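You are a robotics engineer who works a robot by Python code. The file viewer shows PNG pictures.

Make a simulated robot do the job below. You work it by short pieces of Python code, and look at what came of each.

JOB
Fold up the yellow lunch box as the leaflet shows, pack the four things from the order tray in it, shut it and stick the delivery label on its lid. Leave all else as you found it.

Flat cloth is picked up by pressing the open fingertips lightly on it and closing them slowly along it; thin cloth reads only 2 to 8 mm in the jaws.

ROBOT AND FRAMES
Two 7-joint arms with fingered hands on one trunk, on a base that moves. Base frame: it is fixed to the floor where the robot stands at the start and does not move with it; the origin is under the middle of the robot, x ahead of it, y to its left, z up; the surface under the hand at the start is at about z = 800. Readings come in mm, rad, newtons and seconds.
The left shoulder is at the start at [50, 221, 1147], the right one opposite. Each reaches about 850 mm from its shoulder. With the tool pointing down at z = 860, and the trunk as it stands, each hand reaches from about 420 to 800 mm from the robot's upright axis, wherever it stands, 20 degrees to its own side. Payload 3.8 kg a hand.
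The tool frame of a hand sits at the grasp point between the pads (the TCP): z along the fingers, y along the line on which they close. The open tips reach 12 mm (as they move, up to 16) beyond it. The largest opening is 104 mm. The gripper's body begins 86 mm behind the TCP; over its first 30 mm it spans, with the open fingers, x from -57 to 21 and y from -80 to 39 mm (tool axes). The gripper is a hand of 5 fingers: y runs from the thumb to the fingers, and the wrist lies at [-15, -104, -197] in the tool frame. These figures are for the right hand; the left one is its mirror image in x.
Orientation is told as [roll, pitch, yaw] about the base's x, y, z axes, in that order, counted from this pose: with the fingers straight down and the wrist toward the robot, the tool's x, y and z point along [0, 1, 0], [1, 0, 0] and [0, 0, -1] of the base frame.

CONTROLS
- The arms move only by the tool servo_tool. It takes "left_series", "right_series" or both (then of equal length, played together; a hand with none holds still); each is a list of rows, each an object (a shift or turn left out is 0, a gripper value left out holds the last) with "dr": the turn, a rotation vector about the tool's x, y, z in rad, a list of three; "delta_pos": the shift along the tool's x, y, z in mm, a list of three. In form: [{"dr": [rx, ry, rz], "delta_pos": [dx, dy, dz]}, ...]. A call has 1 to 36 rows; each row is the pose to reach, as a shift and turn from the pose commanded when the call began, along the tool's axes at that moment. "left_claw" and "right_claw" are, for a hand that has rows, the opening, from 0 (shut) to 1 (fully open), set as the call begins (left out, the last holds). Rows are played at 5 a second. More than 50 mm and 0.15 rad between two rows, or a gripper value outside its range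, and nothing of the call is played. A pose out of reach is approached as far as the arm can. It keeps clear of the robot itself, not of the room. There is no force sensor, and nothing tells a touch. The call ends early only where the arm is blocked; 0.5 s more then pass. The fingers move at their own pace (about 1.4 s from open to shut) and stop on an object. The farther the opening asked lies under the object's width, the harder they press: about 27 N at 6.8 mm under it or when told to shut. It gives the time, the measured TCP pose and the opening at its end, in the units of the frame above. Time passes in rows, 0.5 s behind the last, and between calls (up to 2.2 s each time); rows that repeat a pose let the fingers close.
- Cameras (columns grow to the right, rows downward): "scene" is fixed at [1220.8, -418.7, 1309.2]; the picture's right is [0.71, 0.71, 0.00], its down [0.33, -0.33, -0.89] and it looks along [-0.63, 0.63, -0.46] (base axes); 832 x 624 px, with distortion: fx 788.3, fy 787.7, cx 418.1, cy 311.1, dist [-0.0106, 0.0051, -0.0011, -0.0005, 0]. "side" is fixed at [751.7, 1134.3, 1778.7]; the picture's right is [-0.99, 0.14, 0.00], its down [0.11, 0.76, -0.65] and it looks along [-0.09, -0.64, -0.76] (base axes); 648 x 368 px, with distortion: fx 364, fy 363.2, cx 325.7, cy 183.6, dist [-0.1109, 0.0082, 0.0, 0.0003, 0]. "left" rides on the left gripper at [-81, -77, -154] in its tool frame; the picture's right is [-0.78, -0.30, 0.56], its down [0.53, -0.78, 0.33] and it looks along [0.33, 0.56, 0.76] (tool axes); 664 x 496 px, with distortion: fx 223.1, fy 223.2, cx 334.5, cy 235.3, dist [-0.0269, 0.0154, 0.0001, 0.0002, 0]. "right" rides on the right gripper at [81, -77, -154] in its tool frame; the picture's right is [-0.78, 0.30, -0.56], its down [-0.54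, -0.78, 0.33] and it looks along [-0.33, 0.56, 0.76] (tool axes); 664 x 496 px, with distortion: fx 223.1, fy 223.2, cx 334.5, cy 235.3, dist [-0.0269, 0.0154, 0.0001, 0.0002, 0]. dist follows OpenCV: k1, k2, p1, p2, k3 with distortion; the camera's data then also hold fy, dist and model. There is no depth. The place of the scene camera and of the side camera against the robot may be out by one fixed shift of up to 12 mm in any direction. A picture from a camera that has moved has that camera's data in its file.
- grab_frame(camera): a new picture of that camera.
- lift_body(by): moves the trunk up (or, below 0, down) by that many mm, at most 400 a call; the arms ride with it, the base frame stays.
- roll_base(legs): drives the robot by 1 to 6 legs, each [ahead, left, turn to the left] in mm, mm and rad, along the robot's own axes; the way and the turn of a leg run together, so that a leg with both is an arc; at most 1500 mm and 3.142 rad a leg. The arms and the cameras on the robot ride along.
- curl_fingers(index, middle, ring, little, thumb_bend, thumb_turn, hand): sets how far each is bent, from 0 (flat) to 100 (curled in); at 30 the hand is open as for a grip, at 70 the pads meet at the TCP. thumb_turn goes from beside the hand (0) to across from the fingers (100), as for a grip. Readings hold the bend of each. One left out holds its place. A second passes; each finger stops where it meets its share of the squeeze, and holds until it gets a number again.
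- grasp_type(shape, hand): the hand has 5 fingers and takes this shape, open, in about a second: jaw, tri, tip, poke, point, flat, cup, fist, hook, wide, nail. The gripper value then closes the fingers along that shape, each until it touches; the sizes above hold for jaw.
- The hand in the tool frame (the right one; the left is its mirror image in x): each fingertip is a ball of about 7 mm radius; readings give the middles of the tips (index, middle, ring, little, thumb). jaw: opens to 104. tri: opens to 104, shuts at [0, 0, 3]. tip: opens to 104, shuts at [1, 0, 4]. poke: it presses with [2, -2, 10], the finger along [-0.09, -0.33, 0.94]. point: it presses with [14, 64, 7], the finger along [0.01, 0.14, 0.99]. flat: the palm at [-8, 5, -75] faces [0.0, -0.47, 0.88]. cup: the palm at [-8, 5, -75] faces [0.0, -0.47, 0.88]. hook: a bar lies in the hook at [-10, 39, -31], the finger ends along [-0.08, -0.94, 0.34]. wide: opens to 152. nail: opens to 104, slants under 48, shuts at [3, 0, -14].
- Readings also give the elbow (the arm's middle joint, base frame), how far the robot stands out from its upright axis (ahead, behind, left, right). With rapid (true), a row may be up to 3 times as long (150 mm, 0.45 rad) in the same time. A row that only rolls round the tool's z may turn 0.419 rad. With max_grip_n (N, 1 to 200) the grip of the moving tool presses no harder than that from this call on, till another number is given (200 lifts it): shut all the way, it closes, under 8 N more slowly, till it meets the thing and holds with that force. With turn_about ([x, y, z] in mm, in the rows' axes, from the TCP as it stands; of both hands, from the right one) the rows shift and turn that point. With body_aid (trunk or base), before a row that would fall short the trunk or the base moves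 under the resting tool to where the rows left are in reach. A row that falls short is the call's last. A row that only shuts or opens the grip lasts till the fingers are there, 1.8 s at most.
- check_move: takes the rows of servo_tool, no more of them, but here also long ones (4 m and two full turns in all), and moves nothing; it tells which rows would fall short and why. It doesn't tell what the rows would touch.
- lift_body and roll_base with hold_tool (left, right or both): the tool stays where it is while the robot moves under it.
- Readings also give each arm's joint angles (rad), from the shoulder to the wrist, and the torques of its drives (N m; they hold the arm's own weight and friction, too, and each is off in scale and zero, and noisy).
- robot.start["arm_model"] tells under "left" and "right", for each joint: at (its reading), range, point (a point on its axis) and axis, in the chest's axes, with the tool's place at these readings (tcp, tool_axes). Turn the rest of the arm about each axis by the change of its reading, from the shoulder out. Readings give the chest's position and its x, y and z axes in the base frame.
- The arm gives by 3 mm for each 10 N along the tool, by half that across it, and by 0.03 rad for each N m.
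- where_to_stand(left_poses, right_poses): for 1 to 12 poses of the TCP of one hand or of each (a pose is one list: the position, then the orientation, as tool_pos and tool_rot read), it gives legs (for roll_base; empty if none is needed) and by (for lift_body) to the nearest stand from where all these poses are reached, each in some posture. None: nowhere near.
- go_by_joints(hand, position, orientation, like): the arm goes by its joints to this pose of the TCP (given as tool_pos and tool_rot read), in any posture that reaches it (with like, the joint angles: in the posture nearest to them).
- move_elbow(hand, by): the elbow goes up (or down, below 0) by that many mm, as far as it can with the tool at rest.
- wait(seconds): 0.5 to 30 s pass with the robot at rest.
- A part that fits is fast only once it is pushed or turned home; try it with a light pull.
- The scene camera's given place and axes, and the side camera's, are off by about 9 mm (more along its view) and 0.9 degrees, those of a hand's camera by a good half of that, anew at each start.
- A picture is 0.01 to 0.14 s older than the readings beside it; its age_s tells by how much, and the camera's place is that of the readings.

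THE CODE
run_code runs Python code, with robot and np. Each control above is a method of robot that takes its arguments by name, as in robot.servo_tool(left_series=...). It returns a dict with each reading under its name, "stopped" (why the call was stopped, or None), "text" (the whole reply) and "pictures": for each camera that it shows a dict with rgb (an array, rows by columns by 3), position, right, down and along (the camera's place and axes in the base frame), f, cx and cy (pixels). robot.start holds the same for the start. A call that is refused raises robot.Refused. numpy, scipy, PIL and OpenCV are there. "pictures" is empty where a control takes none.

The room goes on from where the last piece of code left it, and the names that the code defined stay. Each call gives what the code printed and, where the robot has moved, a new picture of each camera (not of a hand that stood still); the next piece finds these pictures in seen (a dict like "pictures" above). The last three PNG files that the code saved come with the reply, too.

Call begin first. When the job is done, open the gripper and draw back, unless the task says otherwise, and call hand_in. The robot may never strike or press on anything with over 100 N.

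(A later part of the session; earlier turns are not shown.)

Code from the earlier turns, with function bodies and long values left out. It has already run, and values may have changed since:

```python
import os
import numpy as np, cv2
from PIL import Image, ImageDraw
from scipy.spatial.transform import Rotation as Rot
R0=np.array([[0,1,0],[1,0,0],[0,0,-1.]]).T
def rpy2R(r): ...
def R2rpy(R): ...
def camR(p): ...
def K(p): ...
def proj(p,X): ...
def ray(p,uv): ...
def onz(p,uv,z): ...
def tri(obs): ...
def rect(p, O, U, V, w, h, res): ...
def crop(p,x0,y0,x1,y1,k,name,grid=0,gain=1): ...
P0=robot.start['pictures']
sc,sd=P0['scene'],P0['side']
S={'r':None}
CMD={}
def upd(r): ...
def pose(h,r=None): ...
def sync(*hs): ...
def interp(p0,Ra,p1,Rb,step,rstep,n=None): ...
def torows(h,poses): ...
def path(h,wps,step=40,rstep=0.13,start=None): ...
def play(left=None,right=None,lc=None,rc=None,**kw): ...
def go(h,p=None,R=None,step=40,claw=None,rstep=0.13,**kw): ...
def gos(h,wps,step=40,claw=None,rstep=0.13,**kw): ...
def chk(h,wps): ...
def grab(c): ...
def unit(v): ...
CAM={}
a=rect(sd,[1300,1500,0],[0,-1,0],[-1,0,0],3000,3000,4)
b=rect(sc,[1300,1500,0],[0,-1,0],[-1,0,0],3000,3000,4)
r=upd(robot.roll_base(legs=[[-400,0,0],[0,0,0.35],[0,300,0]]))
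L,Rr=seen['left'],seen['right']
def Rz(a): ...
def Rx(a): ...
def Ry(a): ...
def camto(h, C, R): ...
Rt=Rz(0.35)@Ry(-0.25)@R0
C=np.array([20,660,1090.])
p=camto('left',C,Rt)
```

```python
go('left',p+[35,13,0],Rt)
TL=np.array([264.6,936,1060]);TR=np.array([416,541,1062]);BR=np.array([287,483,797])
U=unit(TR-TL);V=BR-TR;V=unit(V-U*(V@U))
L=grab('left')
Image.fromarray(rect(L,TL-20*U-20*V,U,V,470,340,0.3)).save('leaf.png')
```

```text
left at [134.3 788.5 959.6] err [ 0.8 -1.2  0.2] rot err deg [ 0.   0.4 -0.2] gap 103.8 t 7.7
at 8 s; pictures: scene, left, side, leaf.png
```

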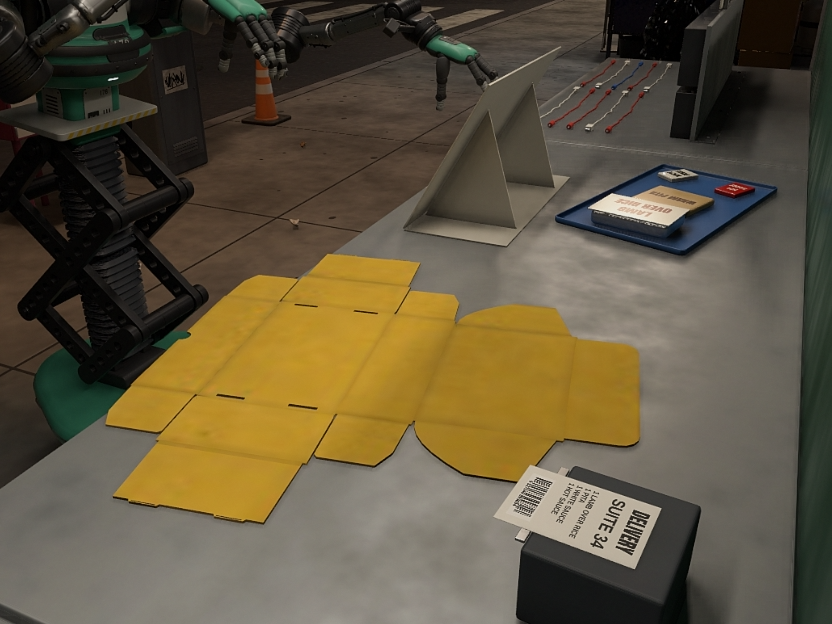

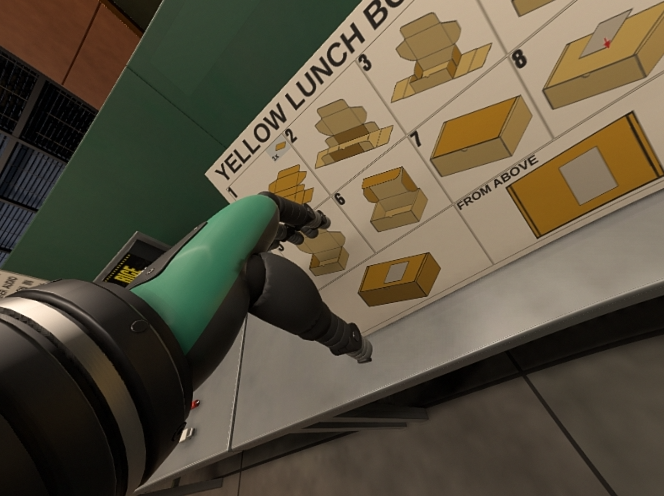

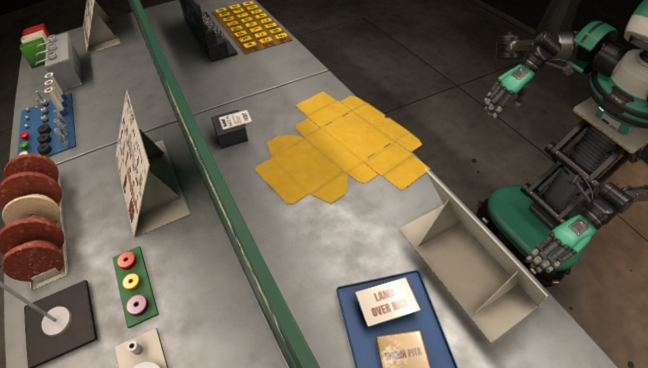

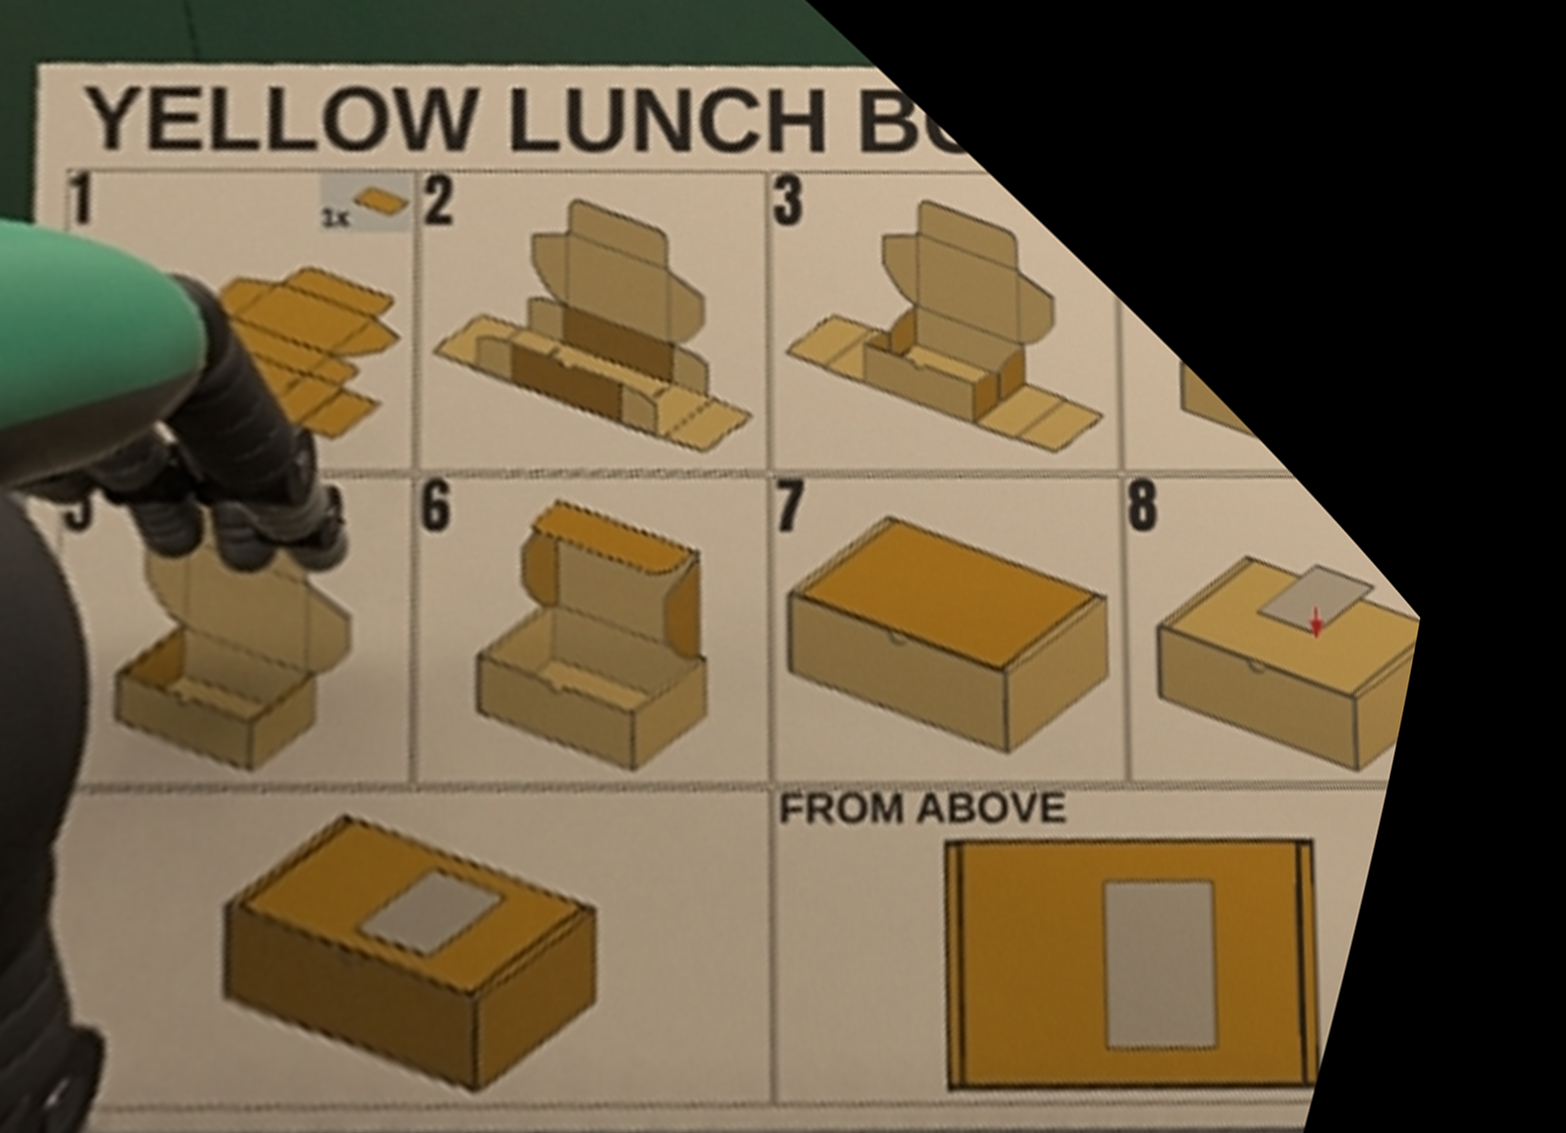

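```python
p0=CMD['left'][0].copy()
Image.fromarray(rect(L,TL-20*U-20*V,U,V,470,340,0.3)).save('leaf_mid.png')
tl=np.array([-0.346,0.938,0]); tn=np.array([0.938,0.346,0])
go('left',p0-tl*150+tn*25+[0,0,25],Rt)
La=grab('left')
go('left',p0+tl*110,Rt)
Lb=grab('left')
a=rect(La,TL+190*U-10*V,U,V,250,330,0.3);b=rect(Lb,TL-10*U-10*V,U,V,230,330,0.3)
os.remove('leaf_mid.png')
Image.fromarray(np.hstack([b,a])).save('leaf.png')
```

```text
left at [207.4 657.5 984.7] err [-1.4 -0.1  0.3] rot err deg [ 0.  -0.  -0.1] gap 103.8 t 9.1
left at [ 95.4 892.  961. ] err [-0.  -0.8  1.6] rot err deg [-0.1 -0.  -0.1] gap 103.8 t 11.0
at 11 s; pictures: scene, left, side, leaf.png
```

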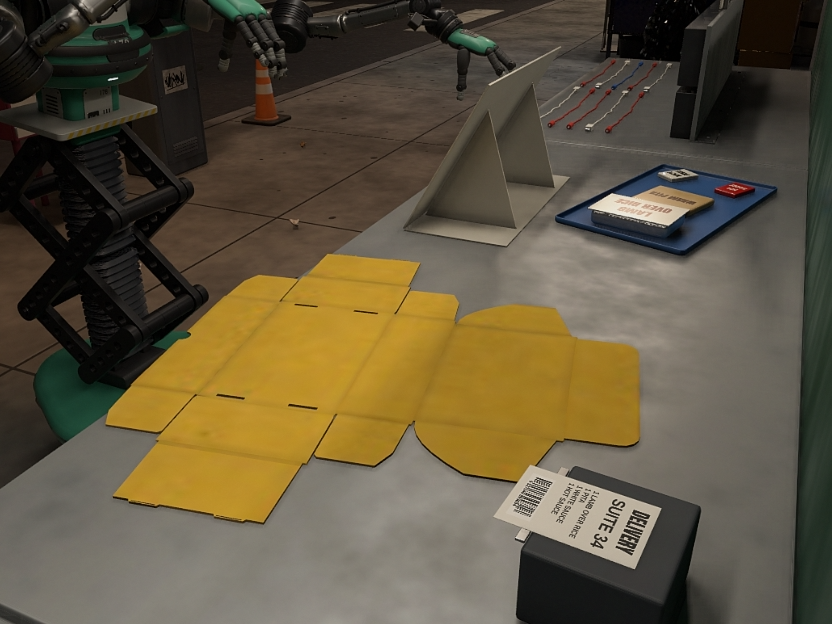

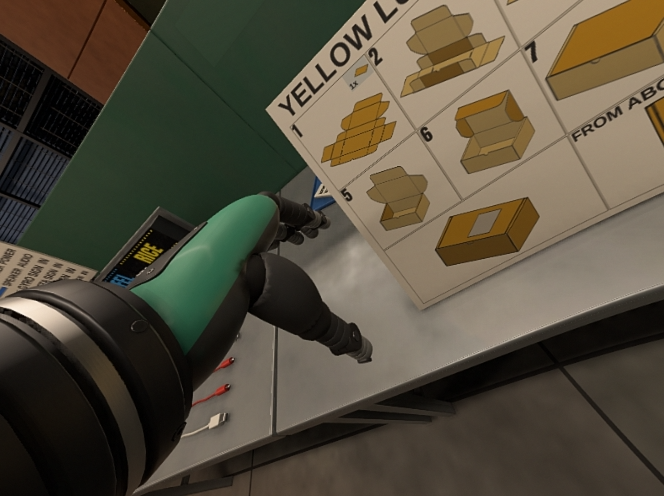

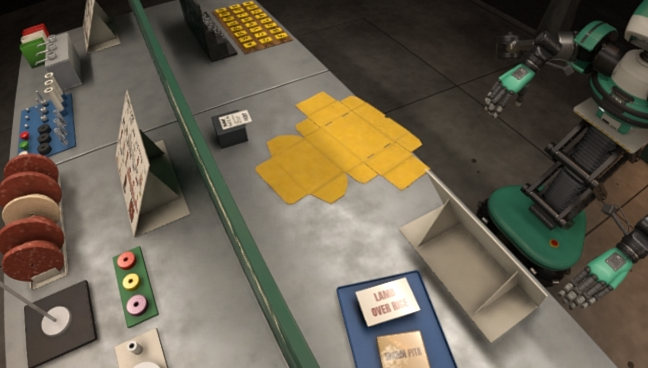

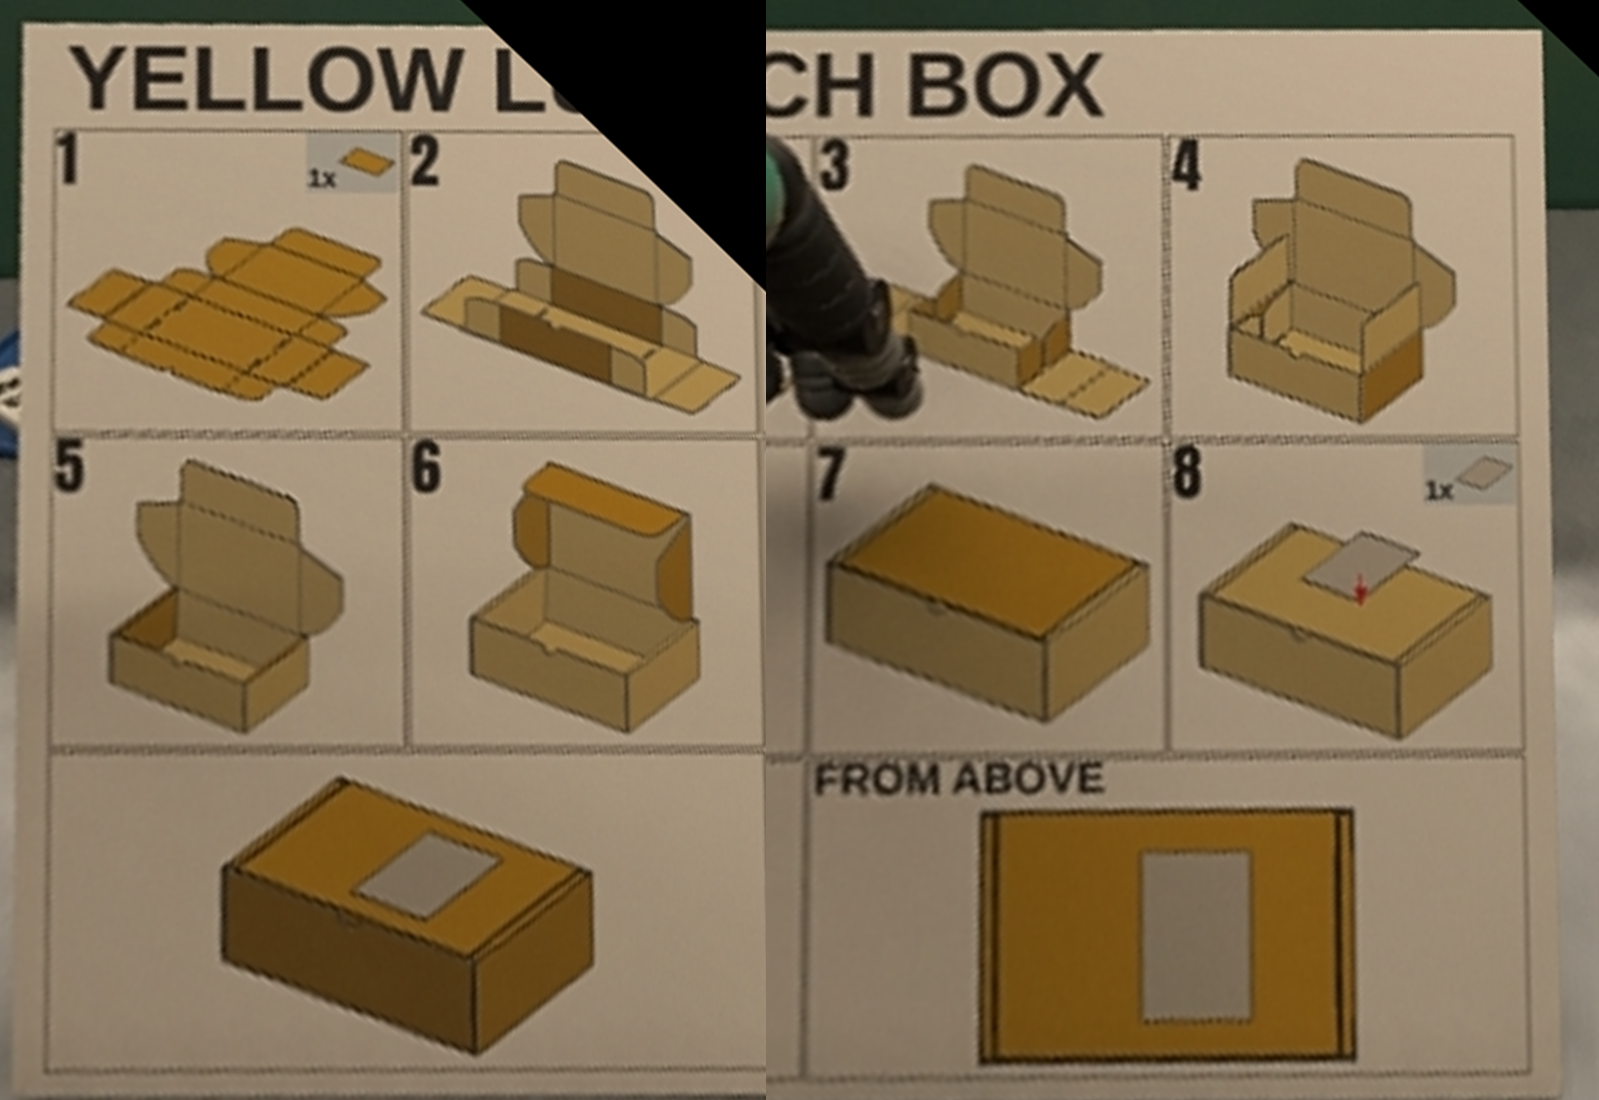

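```python
LEAF=dict(L=L,La=La,Lb=Lb)
go('left',[-60,695,1120],Rz(0.35)@R0)
p,_=CMD['right']; go('right',[p[0],p[1],1120],None)
# base to (0,0)-ish, heading 0.45
def base_to(x,y,th,**kw):
    bx,by,bt=S['r']['robot x, y, heading']
    legs=[]
    if abs(th-bt)>0.003: legs.append([0,0,float(th-bt)])
    d=Rz(-th)@np.array([x-bx,y-by,0])
    legs.append([float(d[0]),float(d[1]),0])
    r=upd(robot.roll_base(legs=legs,**kw)); sync(); print('base',r['robot x, y, heading']); return r
base_to(-300,-280,0.35)
base_to(-110,-210,0.45)
print(S['r']['text'])
```

```text
left at [ -58.2  694.5 1120. ] err [ 1.8 -0.5  0. ] rot err deg [ 0.3 -0.4  0.2] gap 103.8 t 13.0
right at [  64.3  336.2 1119.9] err [-0.1 -0.8 -0.1] rot err deg [ 0.1  0.  -0. ] gap 103.4 t 13.7
base [-298.8, -280.2, 0.35]
base [-112.6, -207.0, 0.458]
t: 21.0
left_tool_pos: [298.1, 246.1, 1120.0]
left_tool_rot: [-0.001, -0.003, 0.454]
left_finger_gap: 103.8
left_shape: jaw
left_bend: [30.0, 30.0, 30.0, 30.0, 30.0, 97.0]
left_fingertips: [[-5.9, 57.8, 3.4], [10.8, 59.0, 3.2], [27.8, 59.9, 0.3], [43.3, 57.1, -19.1], [-0.7, -58.6, 2.3]]
left_joint angles: [1.351, 0.688, -0.546, 1.738, 0.873, -1.855, 0.55]
left_joint torques: [16.36, 1.68, 6.69, 1.65, -0.3, 0.68, 0.07]
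left_elbow: [-31.6, 266.8, 1086.8]
right_tool_pos: [456.8, -100.9, 1119.6]
right_tool_rot: [0.0, 0.003, 0.453]
right_finger_gap: 103.4
right_shape: jaw
right_bend: [30.0, 30.0, 30.0, 30.0, 30.0, 97.0]
right_fingertips: [[6.0, 57.8, 3.0], [-10.8, 58.6, 4.4], [-27.8, 59.1, 0.5], [-42.9, 56.8, -19.2], [-0.3, -58.2, 2.2]]
right_joint angles: [1.55, 0.649, -0.853, 1.759, -2.162, 1.803, -2.335]
right_joint torques: [15.23, 0.27, 8.03, 0.23, -0.45, -0.52, -0.08]
right_elbow: [323.9, -423.0, 1123.8]
trunk travel left (down, up): [-224.0, 232.0]
robot x, y, heading: [-112.6, -207.0, 0.458]
stands out: [644.0, 387.0, 474.0, 459.0]
chest position: [-99.6, -206.0, 1151.0]
chest axes: [[0.8899, 0.4333, -0.1425], [-0.4378, 0.8991, -0.0001], [0.128, 0.0625, 0.9898]]
at 21 s; pictures: scene, right, left, side
```

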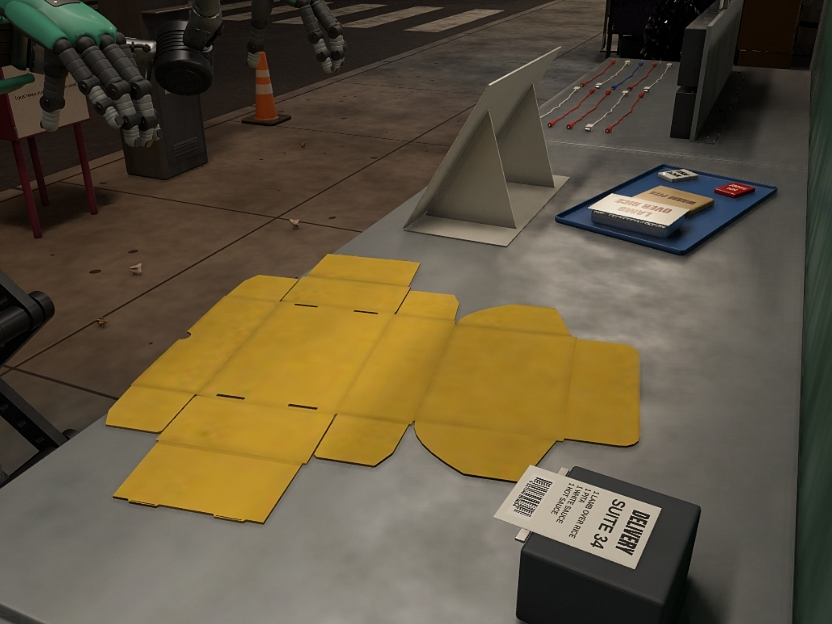

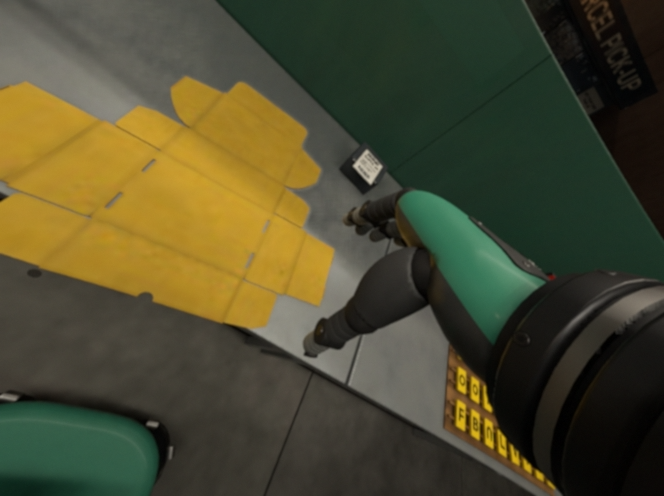

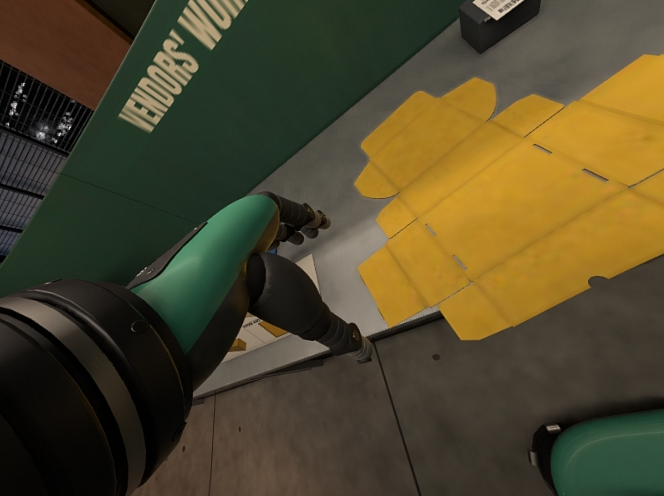

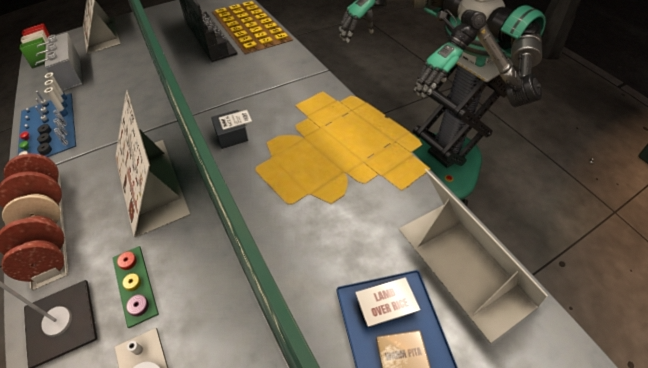

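```python
P1={c:seen[c] for c in seen}
th=np.radians(30.5); C0=np.array([517,92,803.])
ea=Rz(th)@[1,0,0]; el=Rz(th)@[0,1,0]
def boxview(p,C,ea,el,z=None,amin=-200,amax=430,lw=330,res=0.5,grid=50):
    O=np.array(C,float)+ea*amax+el*lw
    if z is not None: O[2]=z
    im=Image.fromarray(rect(p,O,-el,-ea,2*lw,amax-amin,res)); d=ImageDraw.Draw(im)
    for l in range(-(lw//grid)*grid,lw+1,grid):
        d.text(((lw-l)/res,2),str(l),fill=(0,255,255))
        for a in range(-(-amin//grid)*grid,amax+1,grid):
            x,y=(lw-l)/res,(amax-a)/res; d.ellipse([x-1,y-1,x+1,y+1],fill=(0,0,255))
    for a in range(-(-amin//grid)*grid,amax+1,grid): d.text((2,(amax-a)/res),str(a),fill=(0,255,255))
    return im
boxview(P1['scene'],C0,ea,el).save('a.png')
boxview(P1['left'],C0,ea,el).save('b.png')
```

```text
at 21 s; pictures: a.png, b.png
```

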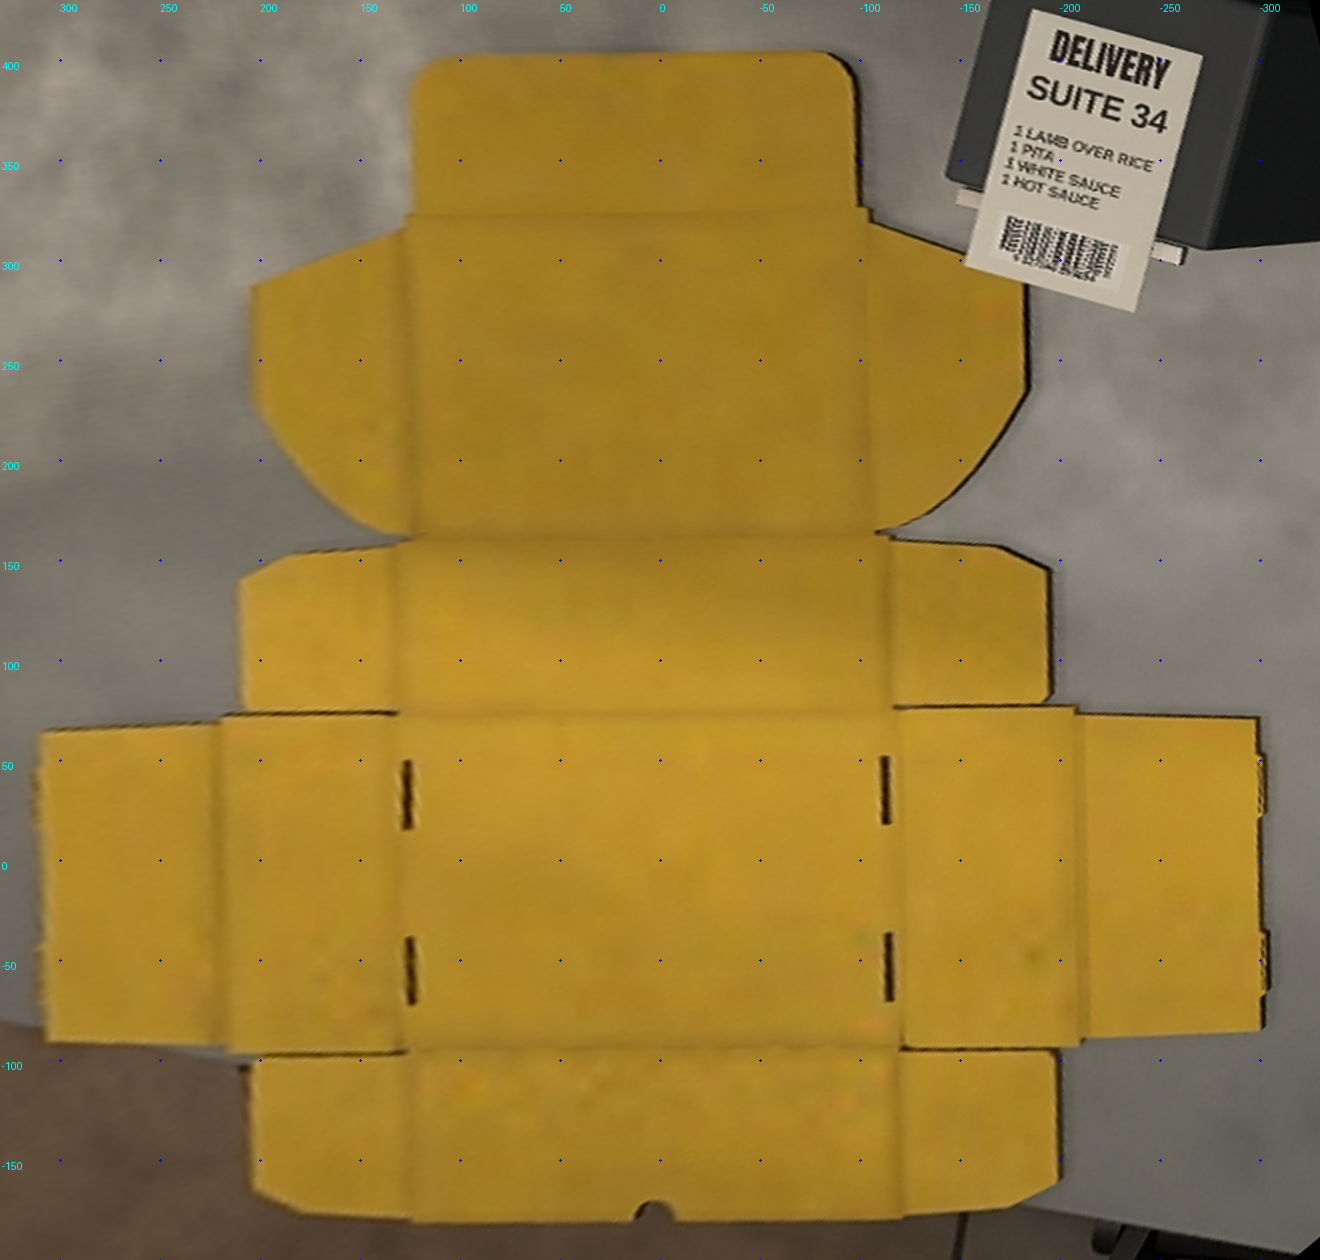

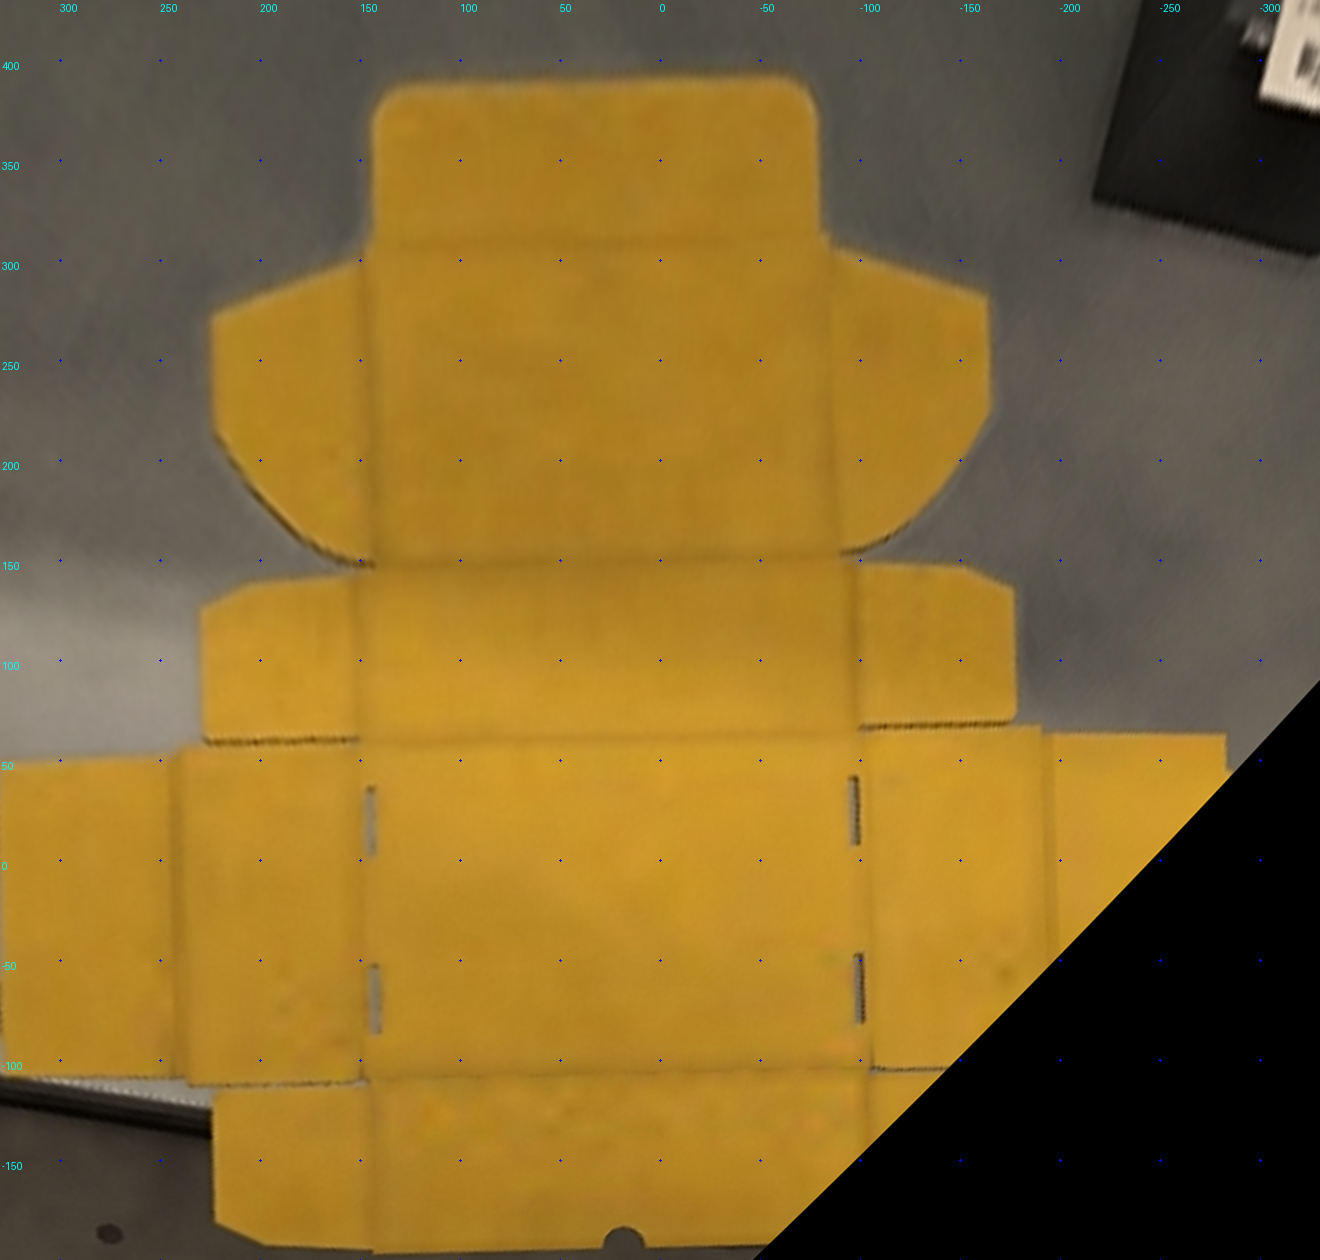

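```python
VIEWS=[]
def addview(h):
    r=robot.grab_frame(camera=h); p=r['pictures'][h]; VIEWS.append((h,p,pose(h)))
    return p
for h in ('left','right'):
    VIEWS.append((h,P1[h],pose(h)))
    VIEWS.append((h,P0[h],pose(h,robot.start)))
def B(a,l,z=0): return C0+ea*a+el*l+np.array([0,0,z])
Rb=Rz(th)
# left views
go('right',B(-50,-330,300),Rb@R0)
for (a,l,z,yaw,pit,rol) in [(-20,200,230,0,0,0),(30,120,200,-0.5,0.2,0),(50,130,160,0.0,0.35,0.2),(-60,130,150,-0.3,-0.2,0),(60,20,180,-0.9,0.1,0)]:
    r=go('left',B(a,l,z),Rb@Rz(yaw)@Ry(pit)@Rx(rol)@R0)
    if r['stopped']: break
    addview('left')
go('left',B(-80,250,300),Rb@R0)
for (a,l,z,yaw,pit,rol) in [(-20,-200,230,0,0,0),(30,-120,200,0.5,0.2,0),(50,-130,160,0.0,0.35,-0.2),(-60,-130,150,0.3,-0.2,0),(60,-20,180,0.9,0.1,0)]:
    r=go('right',B(a,l,z),Rb@Rz(yaw)@Ry(pit)@Rx(rol)@R0)
    if r['stopped']: break
    addview('right')
go('right',B(-50,-250,300),Rb@R0)
ims=[cv2.resize(v[1]['rgb'],(332,248),interpolation=cv2.INTER_AREA) for v in VIEWS[4:]]
while len(ims)<10: ims.append(ims[0]*0)
Image.fromarray(np.vstack([np.hstack(ims[:5]),np.hstack(ims[5:10])])).save('a.png')
```

```text
right at [ 640.5 -218.3 1102.4] err [-0.9 -0.6 -0.6] rot err deg [-0.1 -0.3 -0.2] gap 103.6 t 22.8
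left at [ 400.   254.2 1031.6] err [ 1.7  0.  -1.4] rot err deg [ 0.2  0.2 -0.2] gap 103.8 t 24.1
left at [ 481.9  210.  1002.8] err [-0.  -0.6 -0.2] rot err deg [ 0.1  0.  -0.2] gap 103.8 t 25.8
left at [482.3 212.  999.8] err [-11.8 -17.4  36.8] rot err deg [ -7.4 -10.4 -22.9] gap 103.8 t 26.5
left at [373.4 193.3 977.3] err [-25.9  19.7  24.3] rot err deg [ -7.2 -10.8 -23.2] gap 103.8 t 28.2
left at [ 500.5  108.8 1039.2] err [-58.  -30.9  56.2] rot err deg [ -7.4 -10.3 -23.2] gap 103.8 t 30.1
left at [ 318.4  332.7 1098.5] err [-2.8 65.9 -4.5] rot err deg [ -7.5 -10.6 -22.8] gap 103.8 t 32.2
right at [ 600.6  -90.1 1033.1] err [-0.7  0.4  0.1] rot err deg [-0.1 -0.  -0.2] gap 103.6 t 33.6
right at [ 602.5  -47.4 1021.5] err [ -1.3 -51.2  18.5] rot err deg [  4.6  -4.5 -15.7] gap 103.6 t 34.8
right at [620.2 -48.7 992.1] err [ -5.9 -54.1  29.1] rot err deg [ 7.9 -5.  -9.3] gap 103.6 t 36.3
right at [518.8 -85.9 965.5] err [-12.5 -35.4  12.5] rot err deg [ 7.8 -4.9 -9.2] gap 103.6 t 38.7
right at [558.2  -3.7 998.8] err [ -20.6 -108.9   15.8] rot err deg [ 14.8  -7.6 -23.2] gap 103.6 t 40.3
right at [ 462.5 -265.2 1047. ] err [-138.3 -116.4  -56. ] rot err deg [ 14.9  -7.5 -23.3] gap 103.6 t 42.4
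at 42 s; pictures: scene, right, left, side, a.png
```

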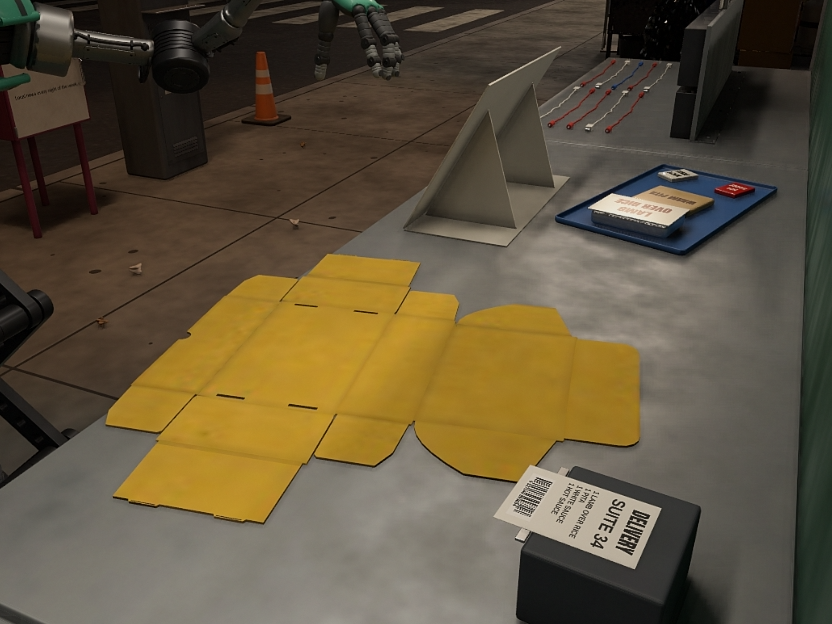

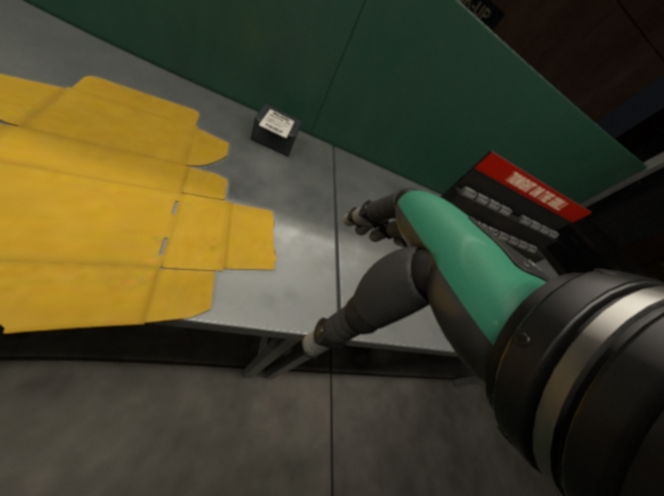

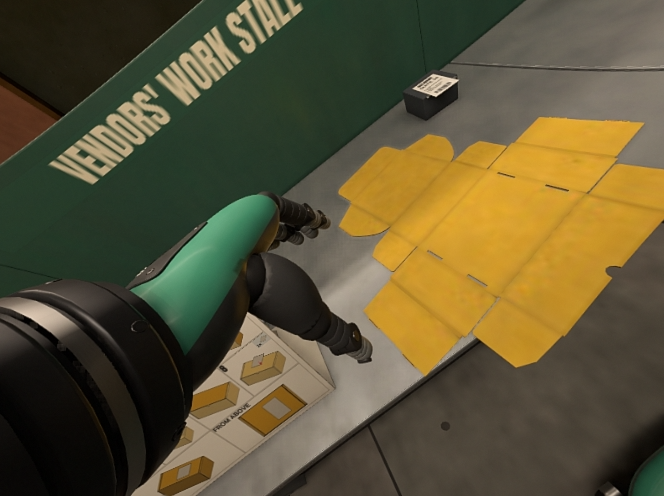

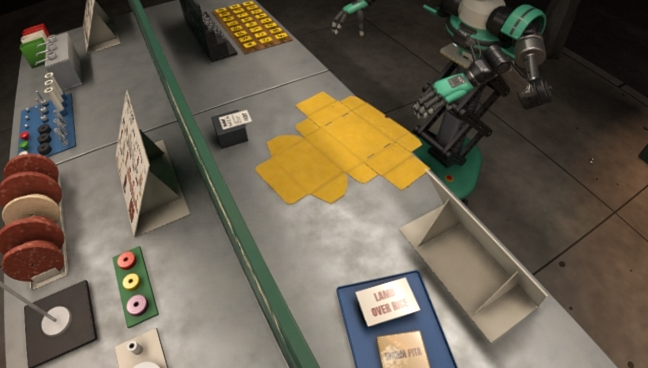

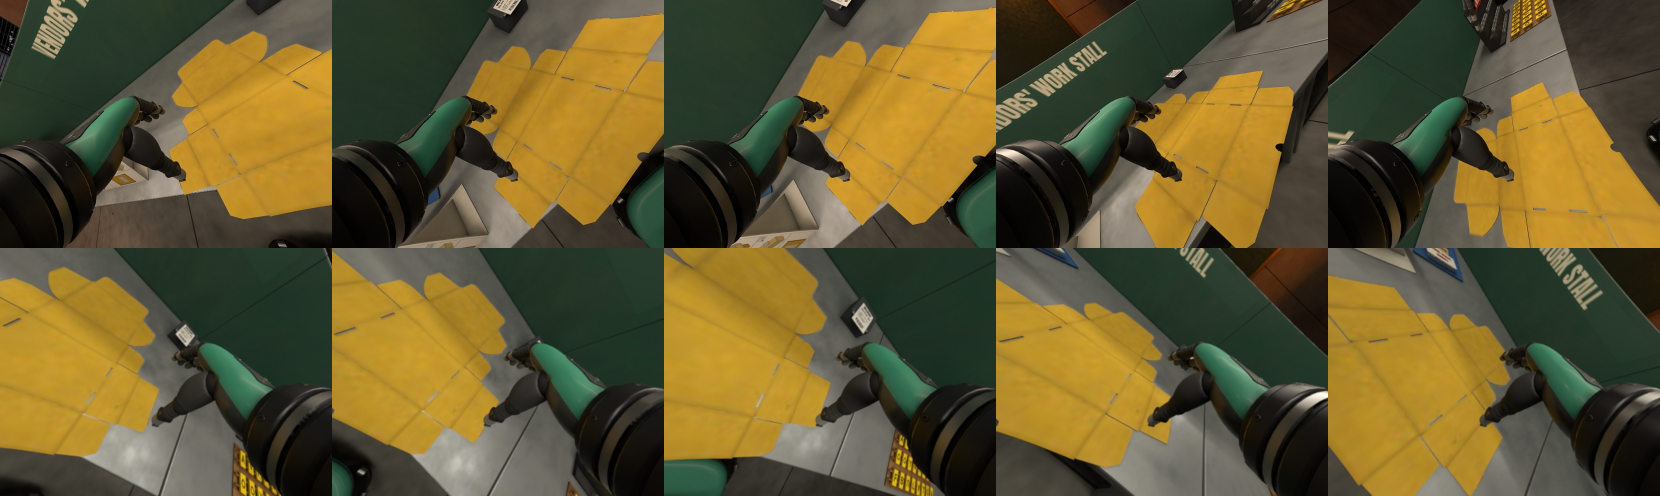

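```python
sync()
print(S['r']['text'])
lib3=r'''
AM=robot.start['arm_model']
def rodr(ax,a):
    Kx=np.array([[0,-ax[2],ax[1]],[ax[2],0,-ax[0]],[-ax[1],ax[0],0]])
    return np.eye(3)+np.sin(a)*Kx+(1-np.cos(a))*Kx@Kx
def orth(R):
    u,s,vt=np.linalg.svd(R); return u@vt
_AM={h:dict(at=np.array(AM[h]['at']),rng=np.array(AM[h]['range']),pt=np.array(AM[h]['point']),ax=np.array([unit(a) for a in AM[h]['axis']]),tcp=np.array(AM[h]['tcp']),R=orth(np.array(AM[h]['tool_axes']).T)) for h in AM}
def chest(r=None):
    r=r or S['r']; return np.array(r['chest position']),orth(np.array(r['chest axes']).T)
def fk(h,q,ch=None):
    m=_AM[h]; t,R=ch or chest(); t=t.copy(); pts=[];axs=[]
    for i in range(7):
        pts.append(R@m['pt'][i]+t); axs.append(R@m['ax'][i])
        Ri=rodr(m['ax'][i],q[i]-m['at'][i])
        t=t+R@(m['pt'][i]-Ri@m['pt'][i]); R=R@Ri
    return R@m['tcp']+t,R@m['R'],np.array(pts),np.array(axs)
def jac(h,q,ch=None):
    p,R,pts,axs=fk(h,q,ch)
    return np.vstack([np.cross(axs,p-pts).T,axs.T]),p,R
def ik(h,p,R,q0=None,ch=None,it=60,marg=0.04,center=0.0):
    m=_AM[h]; q=np.array(q0 if q0 is not None else S['r'][h+'_joint angles'],float); ch=ch or chest()
    lo,hi=m['rng'][:,0]+marg,m['rng'][:,1]-marg
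    for k in range(it):
        J,pp,RR=jac(h,q,ch)
        e=np.r_[(p-pp)/300,cv2.Rodrigues(R@RR.T)[0].ravel()]
        if np.linalg.norm(e)<1e-3 and (center==0 or k>25): break
        J=J.copy(); J[:3]/=300
        w=np.ones(7)
        for _ in range(3):
            Jw=J*w; Ji=(Jw.T@np.linalg.inv(Jw@Jw.T+1e-3*np.eye(6)))*w[:,None]
            dq=Ji@e
            if center and k<=25:
                u=(q-(lo+hi)/2)/((hi-lo)/2); g=-center*u**5
                dq=dq+(np.eye(7)-Ji@J)@(g*w)
            bad=((q<=lo+1e-6)&(dq<0))|((q>=hi-1e-6)&(dq>0))
            if not bad.any(): break
            w[bad]=0
        dq*=min(1,0.35/(np.abs(dq).max()+1e-9)); q=np.clip(q+dq,lo,hi)
    pp,RR,_,_=fk(h,q,ch)
    return q,np.linalg.norm(p-pp),np.linalg.norm(cv2.Rodrigues(R@RR.T)[0])
class Short(Exception): pass
def play(left=None,right=None,lc=None,rc=None,tol=8,rtol=4,quiet=False,**kw):
    n=max(len(left or []),len(right or []))
    ser={}
    for h,s in (('left',left),('right',right)):
        if s: ser[h]=list(s)+[s[-1]]*(n-len(s))
    for i in range(0,n,36):
        a=dict(kw)
        for h,s in ser.items(): a[h+'_series']=torows(h,s[i:i+36])
        if lc is not None: a['left_claw']=lc
        if rc is not None: a['right_claw']=rc
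        r=upd(robot.servo_tool(**a))
        head=r['text'].split('\nt: ')[0] if not r['text'].startswith('t: ') else ''
        bad=bool(r['stopped'])
        for h,s in ser.items():
            CMD[h]=s[i:i+36][-1]
            p,R=pose(h); e=p-CMD[h][0]; er=np.degrees(Rot.from_matrix(R@CMD[h][1].T).as_rotvec())
            b=np.linalg.norm(e)>tol or np.linalg.norm(er)>rtol
            if b or (not quiet and i+36>=n): print(h,'at',p,'err',e,'rot',er,'gap',r[h+'_finger_gap'],'t',r['t'])
            bad|=b
        extra=[l for l in r['text'].split('\n') if l.split(':')[0] not in KEYS]
        if extra: print('NOTE',extra)
        if bad:
            sync(*ser); raise Short('fell short / stopped; CMD resynced')
    return r
KEYS=set(robot.start.keys())
'''
open('lib3.py','w').write(lib3); exec(lib3)
for h in ('left','right'):
    p,R,pts,axs=fk(h,S['r'][h+'_joint angles']); print(h,p-pose(h)[0],pts[3],S['r'][h+'_elbow'])
print([ (k,v) for k,v in S['r'].items() if k not in KEYS])
```

```text
t: 42.4
left_tool_pos: [319.2, 332.8, 1097.8]
left_tool_rot: [-0.183, -0.128, 0.141]
left_finger_gap: 103.8
left_shape: jaw
left_bend: [30.0, 30.0, 30.0, 30.0, 30.0, 97.0]
left_fingertips: [[-5.9, 57.8, 3.4], [10.8, 59.0, 3.2], [27.8, 59.9, 0.3], [43.3, 57.1, -19.1], [-0.7, -58.6, 2.3]]
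left_joint angles: [1.265, 0.799, -0.442, 1.401, 1.227, -1.478, 0.024]
left_joint torques: [16.19, 3.95, 6.55, 3.39, 0.21, 0.95, -0.08]
left_elbow: [-69.1, 279.1, 1083.3]
right_tool_pos: [462.5, -265.2, 1047.0]
right_tool_rot: [0.205, -0.205, 0.101]
right_finger_gap: 103.6
right_shape: jaw
right_bend: [30.0, 30.0, 30.0, 30.0, 30.0, 97.0]
right_fingertips: [[6.0, 57.8, 3.0], [-10.8, 58.6, 4.4], [-27.8, 59.1, 0.5], [-42.9, 56.8, -19.2], [-0.3, -58.2, 2.2]]
right_joint angles: [1.688, 1.527, -1.335, 2.306, -2.142, 1.213, -1.873]
right_joint torques: [8.26, -0.22, 8.65, -1.35, -0.61, -0.46, -0.15]
right_elbow: [192.8, -629.9, 1154.1]
right joints allow a turn about the tool's z of: [5.236, -0.698]
trunk travel left (down, up): [-226.0, 230.0]
robot x, y, heading: [-112.8, -207.1, 0.458]
stands out: [702.0, 387.0, 494.0, 579.0]
chest position: [-101.2, -206.9, 1154.5]
chest axes: [[0.8904, 0.4336, -0.1386], [-0.4379, 0.899, -0.0001], [0.1246, 0.0608, 0.9903]]
left [ 0.  -1.6 -0.1] [ -67.4  278.4 1081.9] [-69.1, 279.1, 1083.3]
right [-0.5 -1.1 -0.4] [ 195.6 -631.5 1155.3] [192.8, -629.9, 1154.1]
[("right joints allow a turn about the tool's z of", [5.236, -0.698])]
at 42 s; pictures: none, as the robot has not moved
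```

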